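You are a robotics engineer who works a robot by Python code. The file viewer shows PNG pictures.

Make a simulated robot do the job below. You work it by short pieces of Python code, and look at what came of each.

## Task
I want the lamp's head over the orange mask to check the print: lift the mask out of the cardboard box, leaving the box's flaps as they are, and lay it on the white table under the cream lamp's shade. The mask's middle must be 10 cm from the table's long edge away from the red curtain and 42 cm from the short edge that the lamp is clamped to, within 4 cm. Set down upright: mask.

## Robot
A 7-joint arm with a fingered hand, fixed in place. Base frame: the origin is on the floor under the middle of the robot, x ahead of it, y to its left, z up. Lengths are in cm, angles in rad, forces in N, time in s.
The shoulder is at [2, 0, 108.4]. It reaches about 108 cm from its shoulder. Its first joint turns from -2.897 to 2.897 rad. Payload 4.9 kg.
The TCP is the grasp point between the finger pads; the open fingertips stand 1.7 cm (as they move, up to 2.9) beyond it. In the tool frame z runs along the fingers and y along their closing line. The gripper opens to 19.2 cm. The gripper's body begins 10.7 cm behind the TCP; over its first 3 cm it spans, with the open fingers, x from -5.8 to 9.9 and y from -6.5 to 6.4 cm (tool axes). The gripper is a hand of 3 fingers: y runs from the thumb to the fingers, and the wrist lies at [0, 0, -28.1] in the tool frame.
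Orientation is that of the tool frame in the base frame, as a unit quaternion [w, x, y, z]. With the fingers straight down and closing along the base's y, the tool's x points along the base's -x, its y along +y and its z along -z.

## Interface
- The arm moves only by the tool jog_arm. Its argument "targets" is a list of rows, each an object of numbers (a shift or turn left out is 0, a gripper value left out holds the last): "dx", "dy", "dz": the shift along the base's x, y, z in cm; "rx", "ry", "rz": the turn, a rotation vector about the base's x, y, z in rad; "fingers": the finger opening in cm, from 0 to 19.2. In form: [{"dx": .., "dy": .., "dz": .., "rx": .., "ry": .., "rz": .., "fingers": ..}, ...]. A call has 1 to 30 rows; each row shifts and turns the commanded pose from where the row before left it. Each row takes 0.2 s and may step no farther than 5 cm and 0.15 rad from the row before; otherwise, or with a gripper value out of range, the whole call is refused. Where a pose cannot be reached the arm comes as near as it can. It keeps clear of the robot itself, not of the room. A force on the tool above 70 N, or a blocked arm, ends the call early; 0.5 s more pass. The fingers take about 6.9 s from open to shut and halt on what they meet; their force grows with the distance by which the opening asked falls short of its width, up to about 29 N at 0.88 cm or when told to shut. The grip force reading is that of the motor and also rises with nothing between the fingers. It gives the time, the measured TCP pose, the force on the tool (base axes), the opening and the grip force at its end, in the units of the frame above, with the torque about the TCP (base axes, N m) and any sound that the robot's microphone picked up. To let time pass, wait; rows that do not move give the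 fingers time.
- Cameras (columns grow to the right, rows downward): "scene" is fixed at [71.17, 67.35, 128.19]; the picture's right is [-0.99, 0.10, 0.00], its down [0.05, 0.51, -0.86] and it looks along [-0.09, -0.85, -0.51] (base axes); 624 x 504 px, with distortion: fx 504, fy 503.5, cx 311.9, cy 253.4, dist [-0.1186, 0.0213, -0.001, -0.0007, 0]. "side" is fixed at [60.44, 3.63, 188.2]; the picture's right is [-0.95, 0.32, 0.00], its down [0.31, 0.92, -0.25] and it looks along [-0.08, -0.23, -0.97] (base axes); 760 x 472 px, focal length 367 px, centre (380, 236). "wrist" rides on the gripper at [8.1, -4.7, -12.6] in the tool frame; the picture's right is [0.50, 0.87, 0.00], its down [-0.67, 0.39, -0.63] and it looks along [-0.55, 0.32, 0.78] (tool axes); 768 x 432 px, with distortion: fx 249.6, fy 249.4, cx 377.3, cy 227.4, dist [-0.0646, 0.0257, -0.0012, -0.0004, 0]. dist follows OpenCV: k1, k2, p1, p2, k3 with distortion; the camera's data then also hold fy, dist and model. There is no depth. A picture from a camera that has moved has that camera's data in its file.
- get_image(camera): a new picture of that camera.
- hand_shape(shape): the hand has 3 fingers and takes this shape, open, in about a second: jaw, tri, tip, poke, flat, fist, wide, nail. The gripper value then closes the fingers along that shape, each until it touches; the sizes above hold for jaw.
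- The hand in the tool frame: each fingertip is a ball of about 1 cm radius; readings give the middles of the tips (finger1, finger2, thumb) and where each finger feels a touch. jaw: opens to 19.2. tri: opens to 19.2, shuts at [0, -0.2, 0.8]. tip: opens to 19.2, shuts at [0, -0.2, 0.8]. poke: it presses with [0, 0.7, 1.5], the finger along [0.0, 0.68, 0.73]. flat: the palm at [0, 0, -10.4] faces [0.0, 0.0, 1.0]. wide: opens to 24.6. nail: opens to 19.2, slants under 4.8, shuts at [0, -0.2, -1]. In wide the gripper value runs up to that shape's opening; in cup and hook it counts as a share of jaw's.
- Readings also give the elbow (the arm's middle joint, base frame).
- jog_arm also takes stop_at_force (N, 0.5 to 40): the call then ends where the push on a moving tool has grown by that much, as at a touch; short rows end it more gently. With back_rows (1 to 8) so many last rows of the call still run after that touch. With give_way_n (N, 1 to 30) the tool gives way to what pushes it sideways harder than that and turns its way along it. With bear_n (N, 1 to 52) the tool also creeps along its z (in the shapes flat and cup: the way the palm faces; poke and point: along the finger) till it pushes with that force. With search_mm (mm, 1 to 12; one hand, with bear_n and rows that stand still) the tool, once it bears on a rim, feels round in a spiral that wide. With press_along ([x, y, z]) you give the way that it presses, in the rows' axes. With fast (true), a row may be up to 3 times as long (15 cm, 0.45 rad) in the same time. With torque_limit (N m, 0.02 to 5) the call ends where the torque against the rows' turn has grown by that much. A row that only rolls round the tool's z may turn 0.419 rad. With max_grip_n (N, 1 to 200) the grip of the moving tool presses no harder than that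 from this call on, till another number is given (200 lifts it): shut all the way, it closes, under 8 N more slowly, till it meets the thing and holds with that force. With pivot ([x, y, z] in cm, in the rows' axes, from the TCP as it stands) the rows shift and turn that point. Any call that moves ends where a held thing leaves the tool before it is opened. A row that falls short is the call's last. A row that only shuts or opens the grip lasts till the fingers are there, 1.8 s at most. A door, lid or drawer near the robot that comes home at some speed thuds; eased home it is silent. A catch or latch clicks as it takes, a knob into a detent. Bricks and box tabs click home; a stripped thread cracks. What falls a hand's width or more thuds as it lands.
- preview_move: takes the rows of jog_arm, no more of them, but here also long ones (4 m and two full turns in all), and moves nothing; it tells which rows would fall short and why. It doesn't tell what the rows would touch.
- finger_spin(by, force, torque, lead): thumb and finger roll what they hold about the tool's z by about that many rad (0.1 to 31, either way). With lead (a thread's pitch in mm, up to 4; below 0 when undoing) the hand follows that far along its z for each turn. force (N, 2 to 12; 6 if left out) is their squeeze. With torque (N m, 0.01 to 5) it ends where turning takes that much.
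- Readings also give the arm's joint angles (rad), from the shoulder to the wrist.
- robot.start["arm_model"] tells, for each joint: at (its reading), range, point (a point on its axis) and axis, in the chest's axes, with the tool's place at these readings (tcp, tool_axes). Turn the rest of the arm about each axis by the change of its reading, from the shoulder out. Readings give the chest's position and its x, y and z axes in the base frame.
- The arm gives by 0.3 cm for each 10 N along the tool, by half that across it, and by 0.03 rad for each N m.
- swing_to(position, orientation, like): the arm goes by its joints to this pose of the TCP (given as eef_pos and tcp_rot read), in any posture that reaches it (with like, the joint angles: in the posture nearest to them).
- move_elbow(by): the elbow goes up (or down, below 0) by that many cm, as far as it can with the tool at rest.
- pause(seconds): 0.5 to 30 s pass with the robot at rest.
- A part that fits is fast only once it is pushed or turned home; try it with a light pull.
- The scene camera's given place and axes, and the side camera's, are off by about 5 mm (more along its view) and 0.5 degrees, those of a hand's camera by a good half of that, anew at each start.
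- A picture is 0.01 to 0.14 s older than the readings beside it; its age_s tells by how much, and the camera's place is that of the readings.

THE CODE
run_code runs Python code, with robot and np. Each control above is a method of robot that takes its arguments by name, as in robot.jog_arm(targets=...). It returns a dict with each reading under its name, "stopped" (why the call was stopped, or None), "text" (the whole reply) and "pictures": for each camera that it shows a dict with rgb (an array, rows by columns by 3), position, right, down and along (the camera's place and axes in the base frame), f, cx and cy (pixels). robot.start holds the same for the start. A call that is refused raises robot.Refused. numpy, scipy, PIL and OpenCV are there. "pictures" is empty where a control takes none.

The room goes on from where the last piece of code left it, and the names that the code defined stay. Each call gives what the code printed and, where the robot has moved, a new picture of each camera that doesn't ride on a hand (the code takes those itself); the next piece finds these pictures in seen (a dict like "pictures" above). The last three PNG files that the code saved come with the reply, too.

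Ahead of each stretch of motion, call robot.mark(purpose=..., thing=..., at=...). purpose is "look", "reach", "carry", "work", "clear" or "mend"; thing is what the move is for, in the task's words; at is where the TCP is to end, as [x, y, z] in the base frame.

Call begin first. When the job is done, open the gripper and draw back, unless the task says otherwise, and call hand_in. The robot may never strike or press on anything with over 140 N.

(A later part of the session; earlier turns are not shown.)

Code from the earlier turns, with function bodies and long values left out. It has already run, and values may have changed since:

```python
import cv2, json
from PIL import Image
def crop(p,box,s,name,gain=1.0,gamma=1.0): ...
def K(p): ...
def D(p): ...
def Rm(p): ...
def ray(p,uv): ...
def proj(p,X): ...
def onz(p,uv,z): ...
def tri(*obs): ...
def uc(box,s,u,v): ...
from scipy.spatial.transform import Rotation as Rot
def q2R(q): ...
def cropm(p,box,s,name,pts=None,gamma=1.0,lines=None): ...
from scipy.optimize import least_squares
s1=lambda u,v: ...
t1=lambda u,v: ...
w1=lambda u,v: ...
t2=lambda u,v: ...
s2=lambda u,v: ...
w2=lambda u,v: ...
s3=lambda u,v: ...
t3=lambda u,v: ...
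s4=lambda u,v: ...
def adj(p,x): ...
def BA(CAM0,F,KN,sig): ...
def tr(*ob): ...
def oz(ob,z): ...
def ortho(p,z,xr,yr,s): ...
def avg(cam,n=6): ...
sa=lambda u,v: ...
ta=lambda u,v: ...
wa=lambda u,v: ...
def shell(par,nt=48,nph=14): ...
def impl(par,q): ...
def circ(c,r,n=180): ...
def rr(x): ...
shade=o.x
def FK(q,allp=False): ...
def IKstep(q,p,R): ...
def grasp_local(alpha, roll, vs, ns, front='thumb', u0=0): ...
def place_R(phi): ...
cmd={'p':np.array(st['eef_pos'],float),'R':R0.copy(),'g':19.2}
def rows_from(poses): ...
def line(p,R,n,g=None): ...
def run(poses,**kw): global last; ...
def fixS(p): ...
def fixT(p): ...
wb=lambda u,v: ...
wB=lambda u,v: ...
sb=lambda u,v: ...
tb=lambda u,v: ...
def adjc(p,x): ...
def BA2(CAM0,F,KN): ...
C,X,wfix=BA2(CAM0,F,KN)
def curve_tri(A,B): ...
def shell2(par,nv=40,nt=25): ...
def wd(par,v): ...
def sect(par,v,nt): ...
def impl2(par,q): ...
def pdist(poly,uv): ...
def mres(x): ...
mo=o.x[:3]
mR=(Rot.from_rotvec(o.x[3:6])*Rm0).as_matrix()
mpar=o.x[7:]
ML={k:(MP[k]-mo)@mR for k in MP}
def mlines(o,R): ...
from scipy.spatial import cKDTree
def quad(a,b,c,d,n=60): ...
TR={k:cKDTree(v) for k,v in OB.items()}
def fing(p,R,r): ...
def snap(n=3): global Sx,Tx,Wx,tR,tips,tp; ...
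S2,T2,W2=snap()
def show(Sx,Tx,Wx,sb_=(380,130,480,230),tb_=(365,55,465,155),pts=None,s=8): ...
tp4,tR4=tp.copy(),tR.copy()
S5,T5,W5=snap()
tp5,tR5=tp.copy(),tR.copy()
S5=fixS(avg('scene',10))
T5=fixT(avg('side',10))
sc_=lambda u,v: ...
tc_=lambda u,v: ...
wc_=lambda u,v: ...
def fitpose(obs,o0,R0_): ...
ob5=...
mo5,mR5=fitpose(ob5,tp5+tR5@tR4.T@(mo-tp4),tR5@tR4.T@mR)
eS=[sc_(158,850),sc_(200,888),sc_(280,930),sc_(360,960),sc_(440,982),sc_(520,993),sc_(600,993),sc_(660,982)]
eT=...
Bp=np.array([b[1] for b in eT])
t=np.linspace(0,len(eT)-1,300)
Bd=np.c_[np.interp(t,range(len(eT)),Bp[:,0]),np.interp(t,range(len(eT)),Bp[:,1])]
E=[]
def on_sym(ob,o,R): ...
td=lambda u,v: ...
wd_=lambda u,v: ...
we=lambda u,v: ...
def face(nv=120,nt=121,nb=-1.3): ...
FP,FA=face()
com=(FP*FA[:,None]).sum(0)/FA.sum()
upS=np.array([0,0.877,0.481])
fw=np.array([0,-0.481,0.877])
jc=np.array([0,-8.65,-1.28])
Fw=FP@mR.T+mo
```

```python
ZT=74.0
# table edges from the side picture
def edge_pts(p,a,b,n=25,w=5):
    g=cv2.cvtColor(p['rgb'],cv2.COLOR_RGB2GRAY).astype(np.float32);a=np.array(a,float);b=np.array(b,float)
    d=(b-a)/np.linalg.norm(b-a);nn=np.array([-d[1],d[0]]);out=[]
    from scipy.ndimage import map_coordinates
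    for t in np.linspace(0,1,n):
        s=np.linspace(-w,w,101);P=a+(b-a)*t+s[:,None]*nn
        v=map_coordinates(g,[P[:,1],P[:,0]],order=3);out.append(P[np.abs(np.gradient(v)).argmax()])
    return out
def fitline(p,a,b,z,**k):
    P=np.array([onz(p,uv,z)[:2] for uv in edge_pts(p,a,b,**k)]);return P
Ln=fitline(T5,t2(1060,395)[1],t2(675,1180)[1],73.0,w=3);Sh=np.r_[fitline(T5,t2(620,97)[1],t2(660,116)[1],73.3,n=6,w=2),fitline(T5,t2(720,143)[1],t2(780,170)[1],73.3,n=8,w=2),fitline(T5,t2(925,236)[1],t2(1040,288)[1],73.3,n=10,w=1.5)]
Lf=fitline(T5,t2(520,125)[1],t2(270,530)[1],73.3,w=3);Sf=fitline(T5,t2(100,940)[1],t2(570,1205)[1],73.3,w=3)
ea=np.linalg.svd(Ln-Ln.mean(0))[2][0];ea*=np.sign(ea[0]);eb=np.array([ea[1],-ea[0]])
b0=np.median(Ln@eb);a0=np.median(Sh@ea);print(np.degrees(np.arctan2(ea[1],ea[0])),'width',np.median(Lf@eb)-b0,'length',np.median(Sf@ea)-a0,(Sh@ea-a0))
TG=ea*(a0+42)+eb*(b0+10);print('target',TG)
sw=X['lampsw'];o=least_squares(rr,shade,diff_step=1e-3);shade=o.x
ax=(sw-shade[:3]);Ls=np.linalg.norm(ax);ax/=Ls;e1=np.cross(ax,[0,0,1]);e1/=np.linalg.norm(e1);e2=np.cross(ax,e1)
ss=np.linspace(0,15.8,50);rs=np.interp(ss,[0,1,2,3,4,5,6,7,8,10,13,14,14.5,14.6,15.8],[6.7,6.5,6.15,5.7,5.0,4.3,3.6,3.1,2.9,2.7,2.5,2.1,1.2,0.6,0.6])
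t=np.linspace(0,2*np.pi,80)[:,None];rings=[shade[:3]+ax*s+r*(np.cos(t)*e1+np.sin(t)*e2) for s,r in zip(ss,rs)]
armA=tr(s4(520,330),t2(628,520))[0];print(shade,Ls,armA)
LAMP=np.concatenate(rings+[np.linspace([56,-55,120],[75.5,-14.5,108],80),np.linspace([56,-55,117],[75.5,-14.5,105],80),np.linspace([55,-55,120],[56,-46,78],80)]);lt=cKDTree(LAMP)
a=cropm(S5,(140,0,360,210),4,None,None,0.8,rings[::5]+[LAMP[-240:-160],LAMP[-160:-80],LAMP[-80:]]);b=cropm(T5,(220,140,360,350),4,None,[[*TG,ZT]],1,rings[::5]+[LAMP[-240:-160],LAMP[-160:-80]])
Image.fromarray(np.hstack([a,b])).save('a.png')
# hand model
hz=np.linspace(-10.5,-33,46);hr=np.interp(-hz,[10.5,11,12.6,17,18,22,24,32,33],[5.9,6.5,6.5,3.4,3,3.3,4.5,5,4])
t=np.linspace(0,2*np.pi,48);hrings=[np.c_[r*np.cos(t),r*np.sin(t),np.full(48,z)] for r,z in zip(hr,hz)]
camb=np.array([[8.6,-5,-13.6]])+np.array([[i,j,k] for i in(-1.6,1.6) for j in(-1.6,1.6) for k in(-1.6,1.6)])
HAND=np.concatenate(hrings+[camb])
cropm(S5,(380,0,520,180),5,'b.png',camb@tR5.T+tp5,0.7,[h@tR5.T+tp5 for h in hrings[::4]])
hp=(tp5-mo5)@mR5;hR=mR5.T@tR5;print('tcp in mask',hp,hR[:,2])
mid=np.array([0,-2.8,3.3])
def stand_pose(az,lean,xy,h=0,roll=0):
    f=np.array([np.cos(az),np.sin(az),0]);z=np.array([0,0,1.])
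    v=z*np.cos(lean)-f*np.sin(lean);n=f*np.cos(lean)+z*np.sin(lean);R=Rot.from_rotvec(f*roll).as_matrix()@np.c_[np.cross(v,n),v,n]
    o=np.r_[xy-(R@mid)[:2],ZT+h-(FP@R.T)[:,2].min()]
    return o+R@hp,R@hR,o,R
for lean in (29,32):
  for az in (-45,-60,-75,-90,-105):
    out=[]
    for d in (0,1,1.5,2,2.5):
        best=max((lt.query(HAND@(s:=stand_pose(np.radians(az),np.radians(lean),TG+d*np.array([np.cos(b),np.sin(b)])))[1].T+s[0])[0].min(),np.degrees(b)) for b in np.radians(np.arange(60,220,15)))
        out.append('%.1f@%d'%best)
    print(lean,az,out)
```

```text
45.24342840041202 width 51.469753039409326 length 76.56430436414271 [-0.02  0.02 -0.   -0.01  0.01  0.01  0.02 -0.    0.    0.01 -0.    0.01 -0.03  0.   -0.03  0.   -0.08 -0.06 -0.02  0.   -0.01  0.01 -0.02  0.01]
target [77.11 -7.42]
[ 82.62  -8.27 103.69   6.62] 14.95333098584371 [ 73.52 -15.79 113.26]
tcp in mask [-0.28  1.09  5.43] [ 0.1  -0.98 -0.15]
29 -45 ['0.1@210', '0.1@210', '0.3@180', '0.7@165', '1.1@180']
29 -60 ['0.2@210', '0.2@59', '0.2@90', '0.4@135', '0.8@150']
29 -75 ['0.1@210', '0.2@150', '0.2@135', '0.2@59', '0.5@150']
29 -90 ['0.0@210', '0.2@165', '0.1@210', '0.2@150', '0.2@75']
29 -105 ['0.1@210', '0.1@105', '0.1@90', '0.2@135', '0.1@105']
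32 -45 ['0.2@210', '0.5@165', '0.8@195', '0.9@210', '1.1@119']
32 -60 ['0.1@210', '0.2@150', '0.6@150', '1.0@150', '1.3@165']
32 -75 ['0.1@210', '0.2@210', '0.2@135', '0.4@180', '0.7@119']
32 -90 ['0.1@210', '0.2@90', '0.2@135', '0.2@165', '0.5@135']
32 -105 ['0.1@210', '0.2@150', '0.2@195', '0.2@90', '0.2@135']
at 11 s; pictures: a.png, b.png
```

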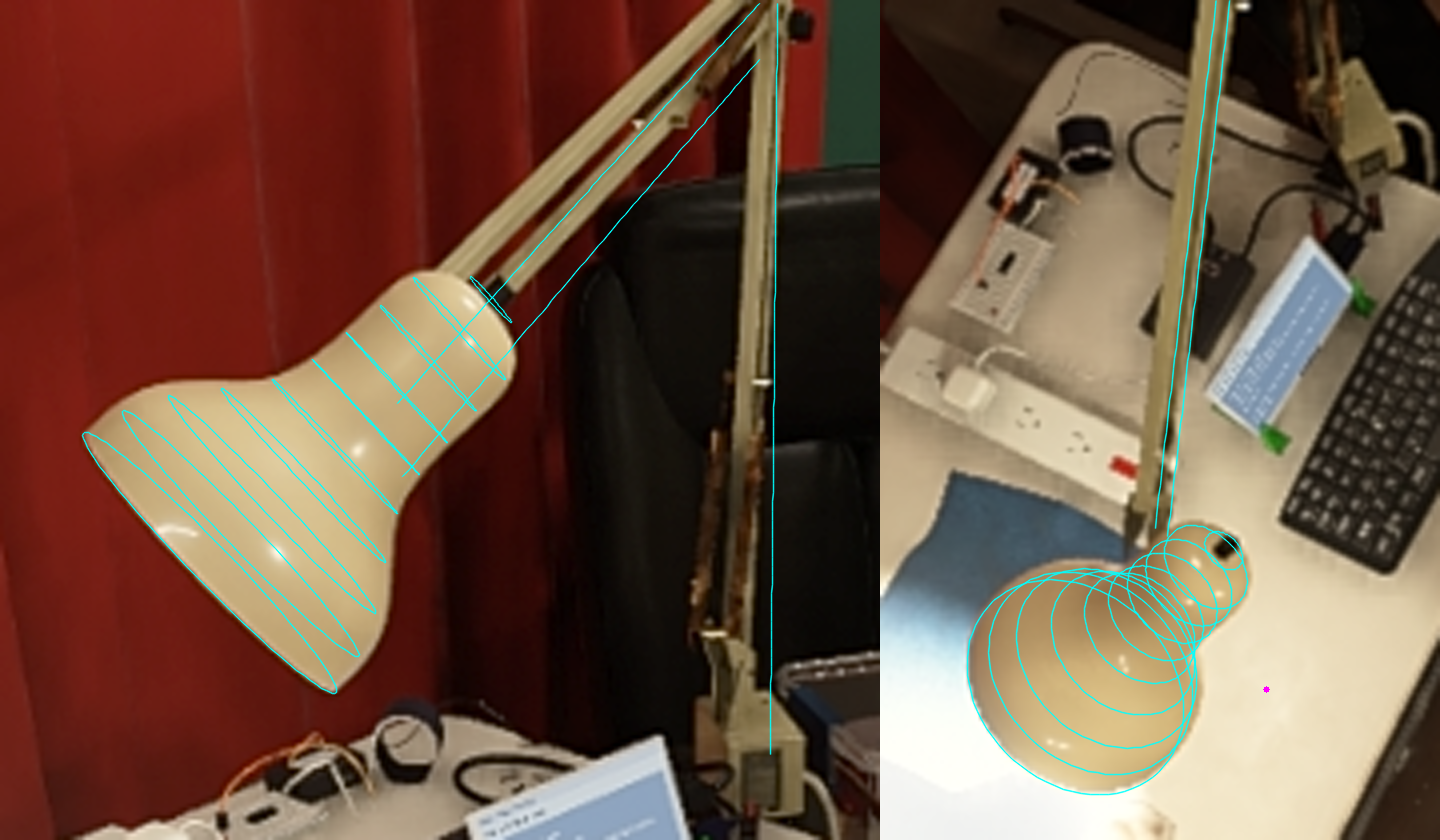

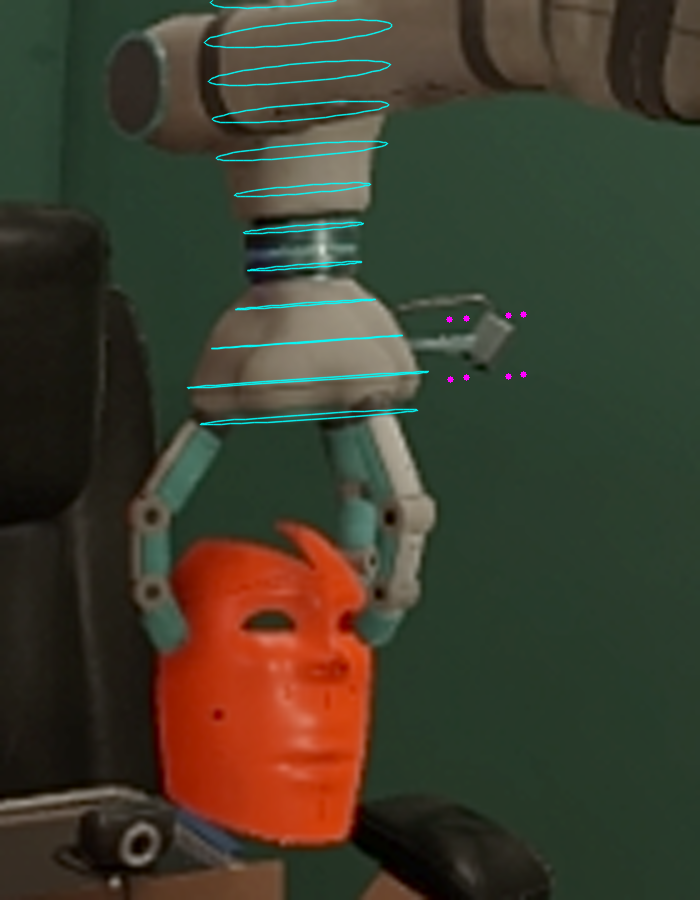

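```python
armB=tr(s4(870,10),t1(25,140))[0];print(armB)
LAMP=np.concatenate(rings+[np.linspace([56,-55,121],[74,-15,113.5],80),np.linspace([56,-55,117],[74,-15,109],80),np.linspace([54,-55,120],[55,-46,78],80)]);lt=cKDTree(LAMP)
tc=np.array([last['touch'][1],last['touch'][2]],float) if not isinstance(last['touch'],str) else np.array([[-6.55,3.42,.77],[-.39,-7.88,.72]])
pc=tc.mean(0);pa=(tc[1]-tc[0])/np.linalg.norm(tc[1]-tc[0]);print(pc,pa,'axis in mask',hR@pa)
FING=np.concatenate(fing(np.zeros(3),np.eye(3),10.5))
def clear(p,R): return min(lt.query(HAND@R.T+p)[0].min(),lt.query(FING@R.T+p)[0].min()-1.3)
def ab(xy): return np.array([xy[:2]@ea-a0,xy[:2]@eb-b0])
hp0,hR0=hp.copy(),hR.copy()
for az,xy in ((-55,(76,-1.5)),(-55,(77,-0.5)),(-55,(78.5,0.5)),(-45,(77,-0.5)),(-45,(79,1)),(-65,(78,-0.5))):
    p,R,o,M=stand_pose(np.radians(az),np.radians(30),np.array(xy))
    print(az,xy,ab(np.array(xy)),'clear',round(clear(p,R),1),round(clear(p+[0,0,2],R),1),'jaw',ab(o+M@[5.9,-8.65,-1.3]),ab(o+M@[-5.9,-8.65,-1.3]),'wrist',np.linalg.norm(p-28.1*R[:,2]-[2,0,108.35]).round(1))
for dl in (20,27,34):
    Q=Rot.from_rotvec(-pa*np.radians(dl)).as_matrix();hR=hR0@Q;hp=hp0+hR0@(pc-Q@pc)
    for az in (-45,-60,-75,-90):
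        p,R,o,M=stand_pose(np.radians(az),np.radians(29),TG)
        print(dl,az,'lean',np.degrees(np.arccos(-R[2,2])).round(),'clear',round(clear(p,R),1),'wrist',np.linalg.norm(p-28.1*R[:,2]-[2,0,108.35]).round(1))
hp,hR=hp0.copy(),hR0.copy()
print('platform',onz(C['T'],(513,228),88),onz(C['T'],(563,337),88),tr(('S',(578,200)),('T',(600,194))))
```

```text
[ 56.12 -57.36 119.54]
[-3.47 -2.23  0.74] [ 0.48 -0.88 -0.  ] axis in mask [ 0.99  0.1  -0.  ]
-55 (76, -1.5) [45.42  5.05] clear 1.8 0.1 jaw [51.42  5.05] [39.81  2.96] wrist 65.9
-55 (77, -0.5) [46.84  5.05] clear 2.0 0.3 jaw [52.83  5.06] [41.22  2.96] wrist 67.0
-55 (78.5, 0.5) [48.6   5.41] clear 2.4 0.8 jaw [54.6   5.42] [42.99  3.32] wrist 68.6
-45 (77, -0.5) [46.84  5.05] clear 1.9 0.3 jaw [52.74  4.02] [40.94  3.97] wrist 65.9
-45 (79, 1) [49.31  5.42] clear 2.2 1.3 jaw [55.22  4.38] [43.42  4.33] wrist 68.0
-65 (78, -0.5) [47.54  5.76] clear 1.9 0.2 jaw [53.44  6.81] [42.37  2.73] wrist 69.4
20 -45 lean 41.0 clear 0.1 wrist 59.5
20 -60 lean 41.0 clear 0.7 wrist 63.3
20 -75 lean 41.0 clear 1.1 wrist 67.9
20 -90 lean 41.0 clear 1.1 wrist 72.9
27 -45 lean 48.0 clear 0.3 wrist 57.7
27 -60 lean 48.0 clear 0.7 wrist 62.3
27 -75 lean 48.0 clear 1.0 wrist 67.7
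27 -90 lean 48.0 clear 1.2 wrist 73.5
34 -45 lean 55.0 clear 0.4 wrist 56.3
34 -60 lean 55.0 clear 0.8 wrist 61.6
34 -75 lean 55.0 clear 1.1 wrist 67.8
34 -90 lean 55.0 clear 1.2 wrist 74.2
platform [ 15.58 -10.61  88.  ] [15.15 21.04 88.  ] (array([  1.92, -13.72,  91.79]), [10.02, 10.02])
at 11 s; pictures: none, as the robot has not moved
```

```python
cam_t=dict(W5);cam_t['position']=(W5['position']-tp5)@tR5
for k in ('right','down','along'): cam_t[k]=W5[k]@tR5
def on_f(uv,az,off):
    e=np.array([np.cos(az),np.sin(az),0]);nn=np.cross([0,0,1],e);c,d=ray(cam_t,uc((0,0),2,*uv));nn*=np.sign(nn@c)
    P=c+d*(off-c@nn)/(d@nn);return np.array([P@e,P[2]])
for r,j2,j3 in ((10.6,(1197,371),(1144,251)),(9.73,(1227,370),(1136,256)),(6.3,(1155,375),(1013,300)),(5.05,(1132,377),(985,311))):
    a=on_f(j2,np.radians(30),1.25);b=on_f(j3,np.radians(30),1.2);print(r,a,b,np.linalg.norm(a-b))
for r,j2,j3 in ((10.54,(306,370),(352,251)),(9.76,(258,367),(372,261)),(8.35,(250,369),(437,292))):
    a=on_f(j2,np.radians(270),1.25);b=on_f(j3,np.radians(270),1.2);print('th',r,a,b,np.linalg.norm(a-b))
for nm,a,b in (('f1 j2',sc_(785,78),tc_(752,407)),('f1 j3',sc_(752,290),tc_(722,545)),('f2 j2',sc_(118,70),tc_(106,315)),('f2 j3',sc_(120,287),tc_(122,482))):
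    P=(tr(a,b)[0]-tp5)@tR5;print(nm,P,np.hypot(*P[:2]))
```

```text
10.6 [ 8.5  -5.95] [ 9.86 -2.24] 3.9551536220982886
9.73 [ 8.77 -6.16] [ 9.68 -2.28] 3.982840037956654
6.3 [ 8.06 -5.7 ] [ 7.39 -1.8 ] 3.959841474514749
5.05 [ 7.81 -5.55] [ 6.8  -1.71] 3.9656767535022195
th 10.54 [ 8.48 -5.86] [ 9.91 -2.26] 3.876378172648506
th 9.76 [ 8.91 -6.15] [ 9.53 -2.29] 3.91504531190069
th 8.35 [ 8.95 -6.24] [ 8.24 -2.33] 3.9785646062393654
f1 j2 [ 6.    4.62 -5.18] 7.572801336619918
f1 j3 [ 5.22  4.18 -1.17] 6.6879057187211925
f2 j2 [-7.25  5.44 -5.85] 9.066916792547575
f2 j3 [-7.35  5.44 -1.62] 9.138465121633814
at 11 s; pictures: none, as the robot has not moved
```

```python
def fing2(r1,r2):
    out=[]
    for az,r in zip(np.radians([30,150,270]),(r1,r2,r2)):
        e=np.array([np.cos(az),np.sin(az),0]);rs_=[5,6.3,8.35,9.75,10.6]
        kp=[r*e+[0,0,.7],np.interp(r,rs_,[6.8,7.4,8.6,9.65,9.9])*e+[0,0,-1.9],np.interp(r,rs_,[7.8,8.1,8.9,8.85,8.5])*e+[0,0,-5.9],4.5*e+[0,0,-11.5]]
        out.append(np.concatenate([np.linspace(kp[i],kp[i+1],8) for i in range(3)]))
    return np.concatenate(out)
FH=fing2(5,8.3);FO=fing2(9.7,9.7)
def clear(p,R,Fg=FH):
    d=lt.query(HAND@R.T+p)[0]
    return np.array([d[:-8].min(),d[-8:].min(),lt.query(Fg@R.T+p)[0].min()-1.4])
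for dl in (34,42):
    Q=Rot.from_rotvec(-pa*np.radians(dl)).as_matrix();hR=hR0@Q;hp=hp0+hR0@(pc-Q@pc)
    for az in (-65,-80):
      for off in ((0,0),(-1,0.2)):
        p,R,o,M=stand_pose(np.radians(az),np.radians(29),TG+off)
        print(dl,az,off,'lean',np.degrees(np.arccos(-R[2,2])).round(),'clear',clear(p,R,FO))
hp,hR=hp0.copy(),hR0.copy()
azP=np.radians(-48);xyP=np.array([78.3,0.8]);fP=np.array([np.cos(azP),np.sin(azP),0])
pP,RP,oP,MPv=stand_pose(azP,np.radians(31),xyP);print('pivot spot',pP,clear(pP,RP))
pV=pP-6*fP+[0,0,3.0]
from scipy.interpolate import CubicSpline
def trap(n,a=0.22):
    t=np.linspace(0,1,2001);v=np.minimum(1,np.minimum(t,1-t)/a);s=np.cumsum(v);s/=s[-1];return np.interp(np.linspace(0,1,n+1)[1:],t,s)
ctrl=np.array([cmd['p'],[29,-50,94],[45,3,94],pV]);tt=np.linspace(0,1,400)[:,None]
B=(1-tt)**3*ctrl[0]+3*(1-tt)**2*tt*ctrl[1]+3*(1-tt)*tt**2*ctrl[2]+tt**3*ctrl[3];L=np.r_[0,np.cumsum(np.linalg.norm(np.diff(B,axis=0),axis=1))]
az5=np.arctan2(mR5[1,2],mR5[0,2]);dyaw=azP-az5;Rz=lambda a:Rot.from_rotvec([0,0,a]).as_matrix()
rest=Rot.from_matrix(Rz(-dyaw)@RP@cmd['R'].T).as_rotvec();print(np.degrees(dyaw),np.degrees(rest),L[-1])
carry=[(np.array([np.interp(s*L[-1],L,B[:,i]) for i in range(3)]),Rz(dyaw*s)@Rot.from_rotvec(rest*s).as_matrix()@cmd['R']) for s in trap(30)]
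q=np.array(last['joint angles'])
for k,(p,R) in enumerate(carry):
    q=IKstep(q,p,R);J=FK(q,True)[2]
    if k%2: print(k,p,clear(p,R),'mask low',((FP-hp)@hR@R.T+p)[:,2].min().round(1),'wrist-lamp',lt.query(J[5])[0].__round__(1),q)
rw=rows_from(carry);print(max(np.linalg.norm([r['dx'],r['dy'],r['dz']]) for r in rw),max(np.linalg.norm([r['rx'],r['ry'],r['rz']]) for r in rw))
print(robot.preview_move(targets=rw)['text'])
```

```text
34 -65 (0, 0) lean 55.0 clear [5.6  4.61 1.34]
34 -65 (-1, 0.2) lean 55.0 clear [6.42 5.05 2.08]
34 -80 (0, 0) lean 55.0 clear [4.65 3.98 1.49]
34 -80 (-1, 0.2) lean 55.0 clear [5.31 3.94 2.3 ]
42 -65 (0, 0) lean 63.0 clear [7.63 6.93 1.45]
42 -65 (-1, 0.2) lean 63.0 clear [8.44 7.43 2.19]
42 -80 (0, 0) lean 63.0 clear [6.65 6.11 1.62]
42 -80 (-1, 0.2) lean 63.0 clear [7.3  6.23 2.4 ]
pivot spot [77.98  0.75 85.79] [2.8  6.72 3.22]
-161.80319808239506 [ 6.35 10.06  3.48] 93.91231625691964
1 [ 22.96 -66.37  87.95] [29.11 41.29 28.39] mask low 75.3 wrist-lamp 34.6 [ 1.18  1.09 -0.02  0.76  0.03  1.54 -2.06]
3 [ 24.14 -63.04  88.89] [26.67 38.77 26.14] mask low 76.2 wrist-lamp 32.4 [ 1.16  0.94  0.03  0.93  0.06  1.47 -1.93]
5 [ 26.14 -57.41  90.05] [23.09 35.18 22.7 ] mask low 77.5 wrist-lamp 29.3 [ 1.11  0.74  0.09  1.15  0.11  1.38 -1.72]
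7 [ 28.86 -50.04  91.1 ] [19.61 31.91 19.  ] mask low 78.6 wrist-lamp 26.5 [ 1.04  0.53  0.14  1.38  0.17  1.28 -1.45]
9 [ 31.79 -42.6   91.81] [17.95 30.6  16.47] mask low 79.4 wrist-lamp 25.5 [ 0.95  0.35  0.18  1.59  0.24  1.18 -1.17]
11 [ 34.97 -35.25  92.27] [18.5  31.51 15.98] mask low 79.9 wrist-lamp 26.7 [ 0.84  0.2   0.2   1.76  0.31  1.08 -0.88]
13 [ 38.45 -28.02  92.51] [21.15 32.92 17.87] mask low 80.3 wrist-lamp 29.8 [ 0.7   0.07  0.22  1.91  0.37  0.95 -0.55]
15 [ 42.3  -20.98  92.55] [23.31 29.17 21.65] mask low 80.4 wrist-lamp 31.2 [ 0.51 -0.03  0.22  2.02  0.39  0.81 -0.16]
17 [ 46.62 -14.22  92.39] [22.37 23.54 19.93] mask low 80.3 wrist-lamp 31.9 [ 0.29 -0.07  0.22  2.09  0.32  0.66  0.32]
19 [51.54 -7.89 92.02] [17.89 19.38 15.92] mask low 80.0 wrist-lamp 28.7 [ 0.06 -0.03  0.22  2.09  0.14  0.53  0.91]
21 [57.21 -2.26 91.39] [14.67 17.15 13.41] mask low 79.5 wrist-lamp 25.3 [-0.12  0.07  0.23  2.01 -0.15  0.48  1.55]
23 [63.7   2.16 90.5 ] [12.96 14.27  9.36] mask low 78.6 wrist-lamp 23.1 [-0.22  0.24  0.24  1.83 -0.37  0.53  2.06]
25 [69.26  4.38 89.61] [10.05 11.73  6.53] mask low 77.8 wrist-lamp 21.9 [-0.26  0.41  0.22  1.63 -0.44  0.63  2.32]
27 [72.78  5.09 89.  ] [ 8.24 10.51  5.09] mask low 77.2 wrist-lamp 21.4 [-0.27  0.54  0.2   1.48 -0.46  0.7   2.43]
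29 [73.96  5.21 88.79] [ 7.67 10.26  4.8 ] mask low 77.0 wrist-lamp 21.3 [-0.27  0.58  0.18  1.43 -0.46  0.73  2.46]
4.0132624533244545 0.11842275515973265
every row is in reach
fingertips at the last pose, as now bent (base frame): [[77.1, 1.7, 90.2], [66.7, 3.0, 86.2], [76.6, 13.1, 87.3]]
at 11 s; pictures: scene, side
```

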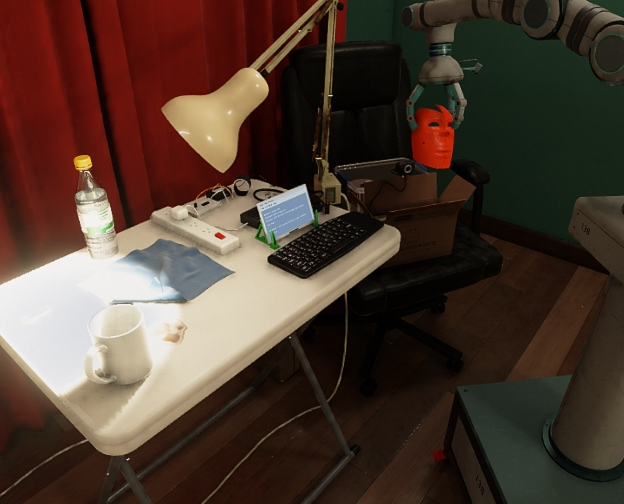

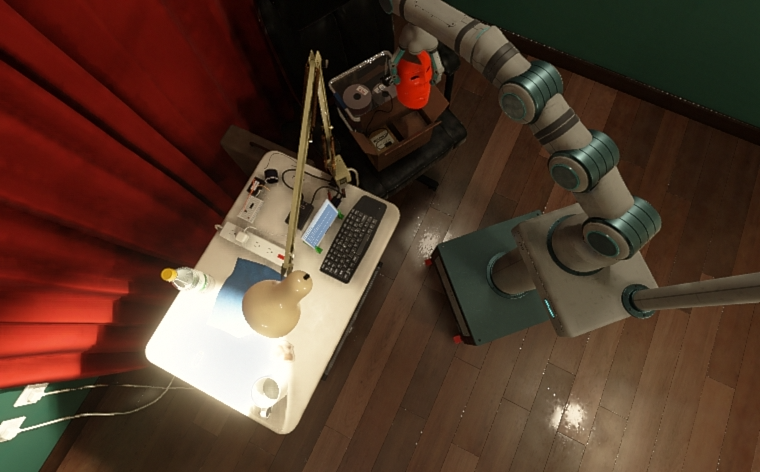

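```python
robot.mark(purpose='carry',thing='orange mask',at=[float(x) for x in pP])
run(carry)
S6,T6,W6=snap(6);tp6,tR6=tp.copy(),tR.copy()
def held(): return tp-tR@hR.T@hp,tR@hR.T
o6,M6=held();Pm=np.r_[list(ML.values()),E,np.array(E)*[-1,1,1]]@M6.T+o6
def around(p,P,w,h):
    c=proj(p,P)[0];x0=int(np.clip(c[0]-w/2,0,p['rgb'].shape[1]-w));y0=int(np.clip(c[1]-h/2,0,p['rgb'].shape[0]-h));return (x0,y0,x0+w,y0+h)
bS6=around(S6,o6+M6@mid,150,150);bT6=around(T6,o6+M6@mid,120,120);print(bS6,bT6)
cropm(S6,bS6,8,'a.png',Pm,0.8);cropm(T6,bT6,8,'b.png',Pm,0.8);cropm(W6,(0,0,768,432),2,'c.png',Pm,0.9)
```

```text
time: 17.1
eef_pos: [73.84, 5.48, 88.87]
tcp_rot: [0.086, 0.969, -0.146, 0.181]
ft_force: [0.4, -0.5, -0.3]
ft_torque: [0.0, 0.04, 0.01]
gripper_width: 12.17
finger_force: 14.2
shape: jaw
fingertips: [[4.4, 2.5, 0.52], [-6.66, 4.07, 0.73], [0.02, -8.35, 0.68]]
touch: [-, [-6.53, 3.51, 0.78], [-0.41, -7.87, 0.67]]
joint angles: [-0.279, 0.543, 0.255, 1.398, -0.464, 0.733, 2.461]
elbow: [26.19, 7.05, 133.66]
joints allow a turn about the tool's z of: [0.524, -5.411]
chest position: [-0.01, -0.01, 108.33]
chest axes: [[1.0, 0.0001, -0.0001], [-0.0001, 1.0, -0.0001], [0.0001, 0.0001, 1.0]]
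(180, 218, 330, 368) (273, 292, 393, 412)
at 17 s; pictures: scene, side, a.png, b.png, c.png
```

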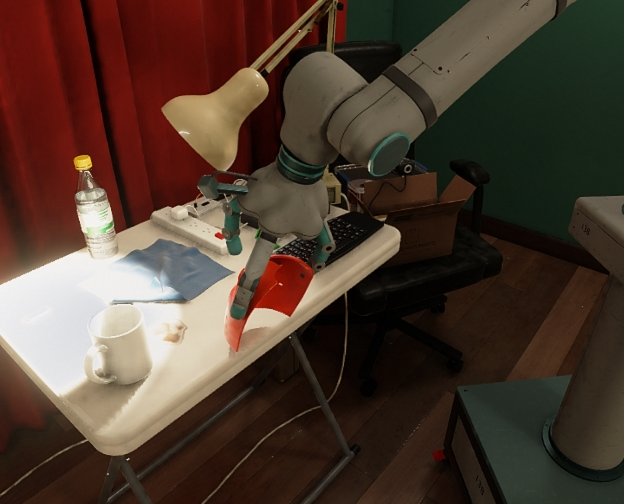

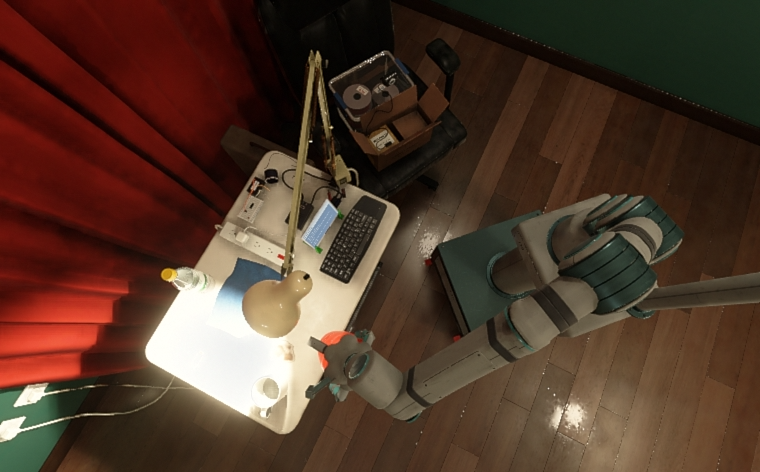

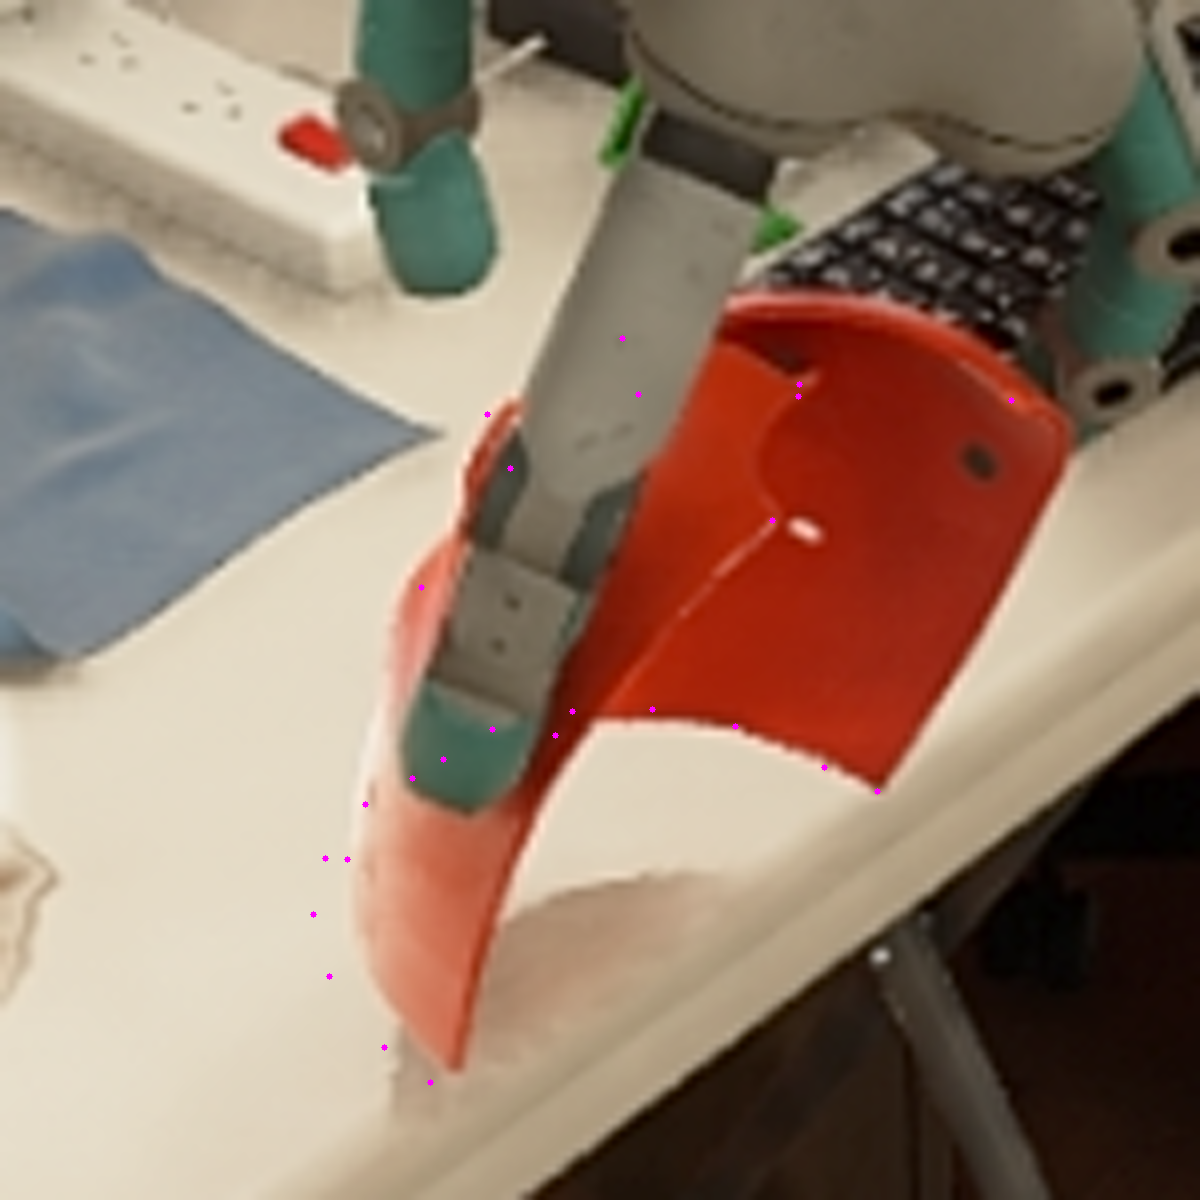

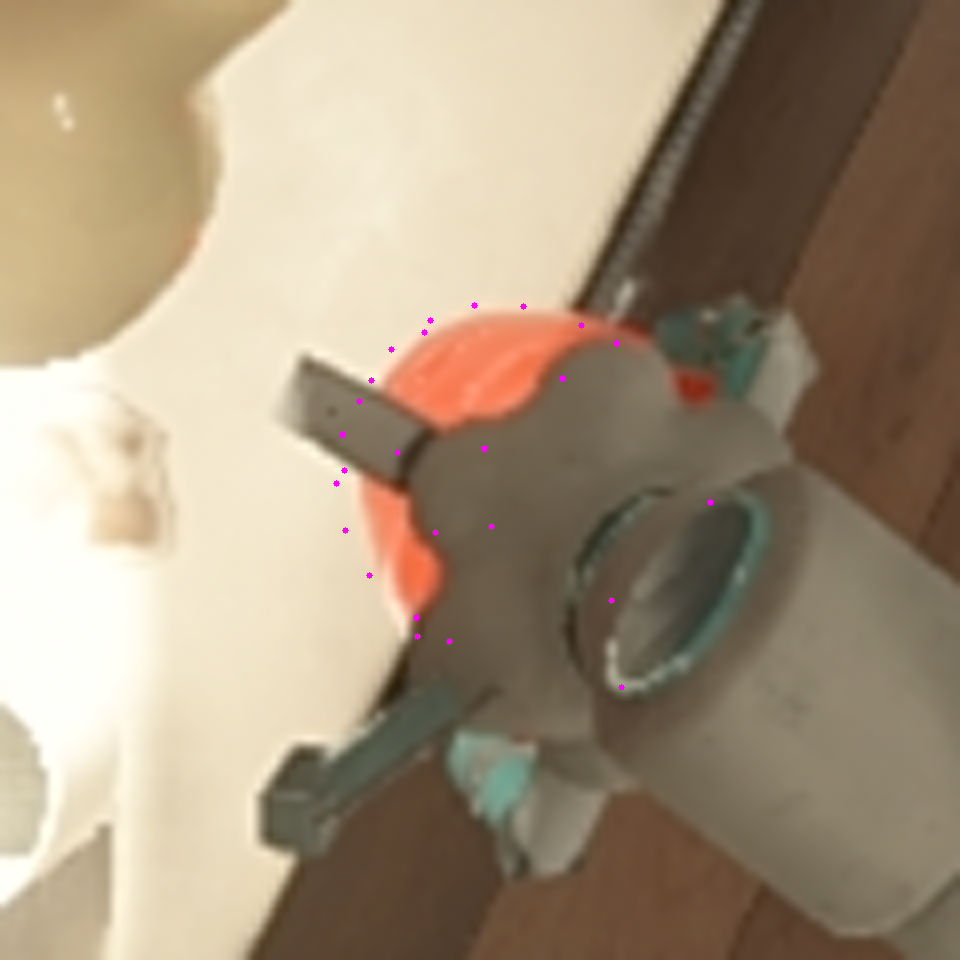

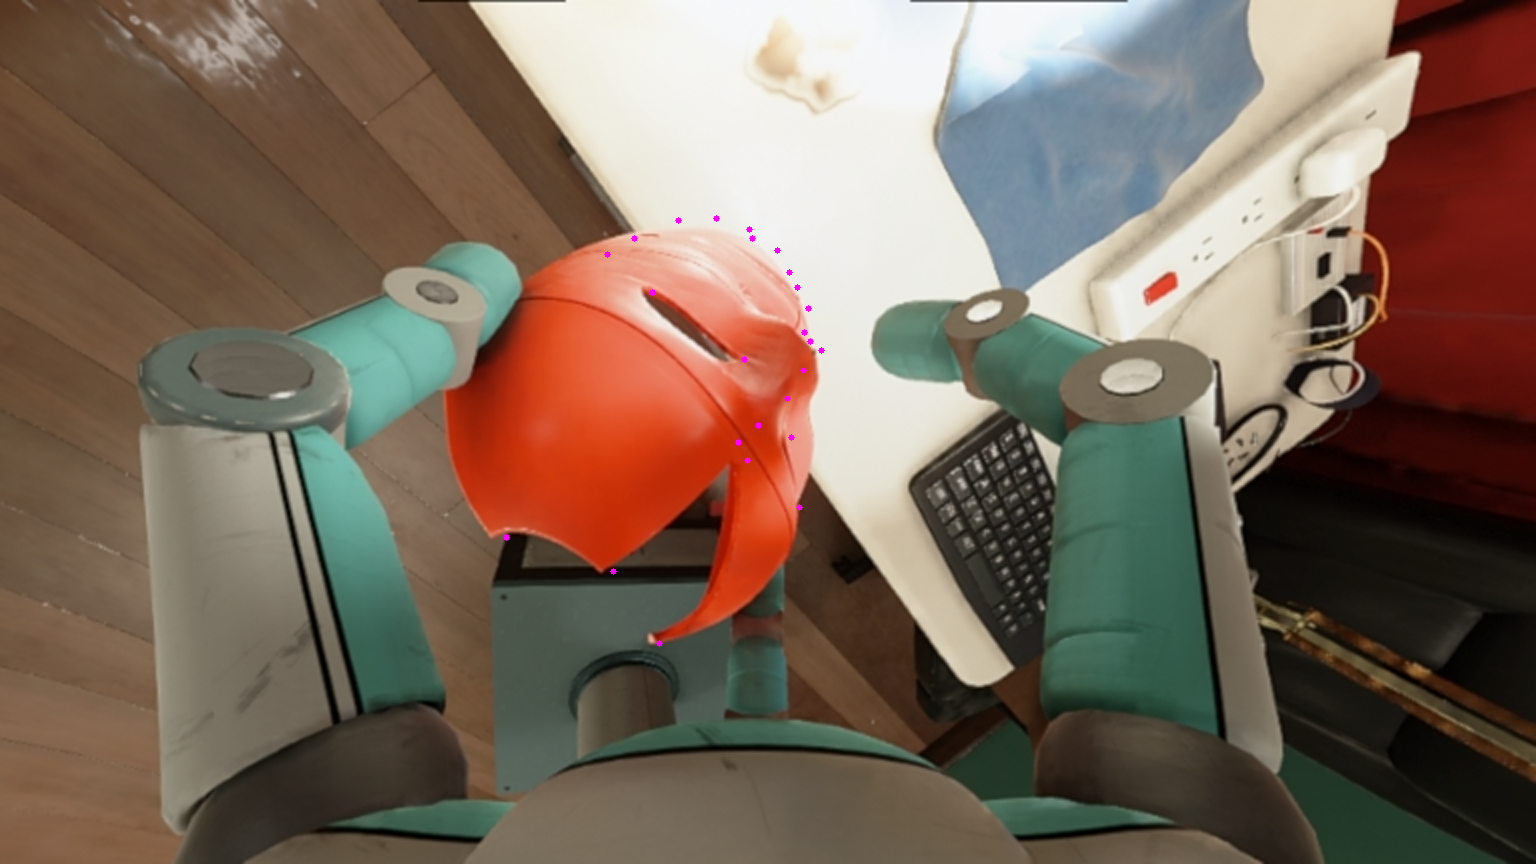

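```python
C['S6'],C['T6'],C['W6']=S6,T6,W6
s6=lambda u,v:('S6',uc(bS6,8,u,v));t6=lambda u,v:('T6',uc(bT6,8,u,v));w6=lambda u,v:('W6',uc((0,0),2,u,v))
ob6={'hA':[s6(818,374),w6(602,572)],'hB':[s6(783,520),w6(490,537)],'hC':[s6(1022,403),w6(649,640)],'notch':[w6(734,460)],'eLo':[w6(641,289)],'eLi':[w6(735,361)]}
e6=[s6(600,718),s6(660,718),s6(720,726),s6(780,746),s6(840,772),s6(400,1025),s6(372,980),s6(430,1055),t6(388,385),t6(420,345),t6(470,320),t6(520,312),t6(570,316),t6(361,490),t6(366,530),t6(385,590),w6(740,233),w6(775,256),w6(795,290)]
e5=eS[1:]+eT[2:9]
def edge(cp,n=80):
    P=np.r_[cp[:0:-1]*[-1,1,1],cp];return CubicSpline(np.arange(len(P)),P)(np.linspace(0,len(P)-1,n))
def unpack(x):
    a=np.radians([0,28,55,80]);cp=np.r_[np.c_[x[12:16]*np.sin(a),x[16:20],x[12:16]*np.cos(a)],[x[20:23]]]
    return (x[:3],Rot.from_rotvec(x[3:6]).as_matrix()@mR5),(x[6:9],Rot.from_rotvec(x[9:12]).as_matrix()@M6),cp
def er(x):
    A,B_,cp=unpack(x);r=[];Ed=edge(cp)
    for (o,R),ob,ee in ((A,ob5,e5),(B_,ob6,e6)):
        for k,l in ob.items():
            for c,uv in l: r+=list((proj(C[c],o+R@ML[k])[0]-uv)/(3 if c[0]=='W' else 1))
        U={c:proj(C[c],Ed@R.T+o) for c in set(c for c,_ in ee)}
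        r+=[pdist(U[c],np.array(uv))/(1.5 if c[0]=='W' else 0.7) for c,uv in ee]
    for (o,R),sg,(c,uv) in ((A,-1,sc_(160,855)),(B_,1,s6(458,1075)),(B_,-1,s6(882,793))): r+=list((proj(C[c],o+R@(cp[-1]*[sg,1,1]))[0]-uv)/0.6)
    # same pose in the hand
    r+=list(((A[0]-tp5)@tR5-(B_[0]-tp6)@tR6)/0.25)+list(Rot.from_matrix((tR5.T@A[1]).T@(tR6.T@B_[1])).as_rotvec()/0.015)
    return np.array(r)
o=least_squares(er,np.r_[mo5,0,0,0,o6,0,0,0,5,5.3,5.5,5.7,-12.1,-11.9,-11.1,-10,5.9,-8.65,-1.3],loss='soft_l1',f_scale=1.5)
A,B_,cp=unpack(o.x);print(o.cost,cp,sep='\n');Ed=edge(cp)
sl=np.arctan2(cp[-1,1]-cp[0,1],cp[0,2]-cp[-1,2]);print('slope',np.degrees(sl));uS=np.array([0,np.cos(sl),np.sin(sl)]);print('heights',(cp-cp[0])@uS)
print('world now',(np.r_[cp[:0:-1]*[-1,1,1],cp]@B_[1].T+B_[0]));print('up in mask',B_[1][2],np.degrees(np.arctan2(B_[1][2,2],B_[1][2,1])))
print('start z',(np.r_[cp[:0:-1]*[-1,1,1],cp]@mR.T+mo)[:,2])
print('cloth corner',tr(s6(442,434),w6(1003,296)),'stain',tr(s2(518,622),t2(632,905),w6(778,45)))
print('in hand',(tp6-B_[0])@B_[1],hp)
Fs=[robot.pause(seconds=0.5) for i in range(4)];print(Fs[0]['text'])
print([f['ft_torque'] for f in Fs],[f['mean force'] for f in Fs])
```

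```text
25.677550649977405
[[  0.   -12.05   5.  ]
 [  2.42 -11.96   4.55]
 [  4.29 -11.12   3.  ]
 [  5.34 -10.03   0.94]
 [  5.59  -8.74  -1.24]]
slope 27.94836338676818
heights [ 0.   -0.13 -0.12 -0.12  0.  ]
world now [[69.11  2.51 77.22]
 [70.99  0.78 77.23]
 [73.33 -0.24 77.34]
 [75.9  -0.3  77.38]
 [77.99  1.   77.48]
 [79.5   2.93 77.28]
 [79.72  5.48 77.16]
 [78.94  7.92 77.01]
 [77.43  9.97 76.99]]
up in mask [-0.02  0.86  0.51] 30.97700741838549
start z [57.43 57.15 56.88 56.52 56.29 55.86 55.71 55.69 55.91]
cloth corner (array([ 79.3 , -14.5 ,  75.37]), [0.57, 0.57]) stain (array([88.72,  2.5 , 74.32]), [0.26, 0.34, 0.52])
in hand [-0.33  0.86  5.62] [-0.28  1.09  5.43]
time: 17.6
eef_pos: [73.84, 5.47, 88.85]
tcp_rot: [0.086, 0.969, -0.145, 0.181]
ft_force: [0.2, -0.4, -0.2]
mean force: [0.08, 0.28, -0.86]
ft_torque: [-0.02, 0.0, 0.0]
gripper_width: 12.17
finger_force: 14.5
shape: jaw
fingertips: [[4.4, 2.5, 0.52], [-6.66, 4.07, 0.73], [0.02, -8.35, 0.68]]
touch: [-, [-6.5, 3.43, 0.8], [-0.43, -7.94, 0.7]]
joint angles: [-0.279, 0.541, 0.255, 1.4, -0.466, 0.73, 2.461]
elbow: [26.19, 7.05, 133.66]
chest position: [-0.01, -0.01, 108.33]
chest axes: [[1.0, 0.0001, -0.0001], [-0.0001, 1.0, -0.0001], [0.0001, 0.0001, 1.0]]
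[[-0.02, 0.0, 0.0], [0.03, 0.0, -0.02], [0.0, 0.04, -0.01], [-0.01, 0.02, 0.0]] [[0.08, 0.28, -0.86], [-0.38, -0.32, -0.68], [0.3, -0.27, -1.38], [-0.37, 0.09, -1.06]]
at 19 s; pictures: scene, side
```

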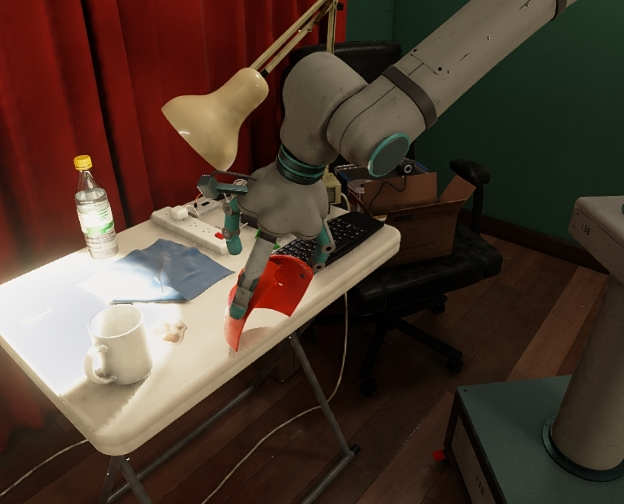

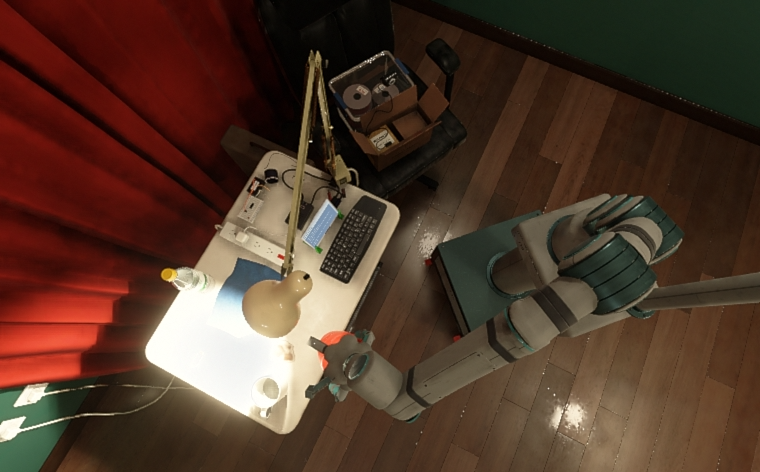

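```python
hp=(tp6-B_[0])@B_[1];hR=B_[1].T@tR6;hp0,hR0=hp.copy(),hR.copy()
F0=np.mean([f['mean force'] for f in Fs],0);T0=np.mean([f['ft_torque'] for f in Fs],0)
bias=cmd['p']-tp6
tgt=pP+[0,0,0.8]+bias*[1,1,0]
robot.mark(purpose='carry',thing='orange mask',at=[float(x) for x in pP])
import io,contextlib
def quiet(*a,**k):
    with contextlib.redirect_stdout(io.StringIO()): r=run(*a,**k)
    print(r['time'],r['eef_pos'],r['ft_force'],r['ft_torque'],r['gripper_width'],r['finger_force'],r['stopped']);return r
quiet(line(tgt,cmd['R'],7))
run([(cmd['p']-[0,0,0.1*(i+1)],cmd['R']) for i in range(20)],stop_at_force=3.5)
def cop(n=4):
    global last
    fs=[robot.pause(seconds=0.5) for i in range(n)];last=fs[-1]
    Fm=np.mean([f['mean force'] for f in fs],0)-F0;Tm=np.mean([f['ft_torque'] for f in fs],0)-T0
    p=np.array(last['eef_pos']);rz=ZT-p[2]
    c=np.array([(rz*Fm[0]-Tm[1])/Fm[2],(Tm[0]+rz*Fm[1])/Fm[2]])+p[:2]
    print('F',Fm,'T',Tm,'cop',c);return c
c=cop()
S7,T7,W7=snap(4);tp7,tR7=tp.copy(),tR.copy();o7,M7=held();CP9=np.r_[cp[:0:-1]*[-1,1,1],cp]
print(CP9@M7.T+o7,'com',o7+M7@com,last['fingertips'],last['touch'])
Pm=np.r_[list(ML.values()),CP9]@M7.T+o7
bS7=around(S7,o7+M7@mid+[0,0,8],240,240)
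cropm(S7,bS7,5,'a.png',Pm,0.8);cropm(W7,(0,0,768,432),2,'c.png',Pm,0.9)
```

```text
20.8 [77.97, 0.59, 86.69] [1.0, 0.7, 0.0] [0.01, 0.0, -0.03] 12.17 13.6 None
time: 23.5
eef_pos: [77.9, 0.65, 85.89]
tcp_rot: [0.085, 0.969, -0.148, 0.181]
ft_force: [0.3, -0.2, 0.5]
ft_torque: [0.07, -0.05, 0.0]
gripper_width: 12.17
finger_force: 14.5
shape: jaw
fingertips: [[4.4, 2.5, 0.52], [-6.66, 4.07, 0.73], [0.02, -8.35, 0.68]]
touch: [-, [-6.52, 3.53, 0.82], [-0.46, -7.88, 0.83]]
joint angles: [-0.194, 0.689, 0.232, 1.255, -0.435, 0.719, 2.363]
elbow: [29.72, 5.48, 129.97]
joints allow a turn about the tool's z of: [0.524, -5.236]
chest position: [-0.01, -0.02, 108.33]
chest axes: [[1.0, 0.0001, -0.0001], [-0.0001, 1.0, 0.0], [0.0001, 0.0, 1.0]]
stopped in row 11: the force on the tool changed by as much as was asked; the commanded pose now lies on the row's line, as far along as the tool got
F [-0.14  0.25  1.67] T [ 0.07 -0.05 -0.01] cop [78.94 -1.11]
[[73.16 -2.26 74.23]
 [75.03 -4.   74.24]
 [77.36 -5.04 74.34]
 [79.93 -5.11 74.38]
 [82.03 -3.83 74.49]
 [83.55 -1.9  74.3 ]
 [83.78  0.65 74.18]
 [83.02  3.09 74.04]
 [81.52  5.16 74.03]] com [78.24  0.76 81.77] [[4.4, 2.5, 0.52], [-6.66, 4.07, 0.73], [0.02, -8.35, 0.68]] [None, [-6.55, 3.55, 0.83], [-0.4, -7.84, 0.76]]
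at 26 s; pictures: scene, side, a.png, c.png
```

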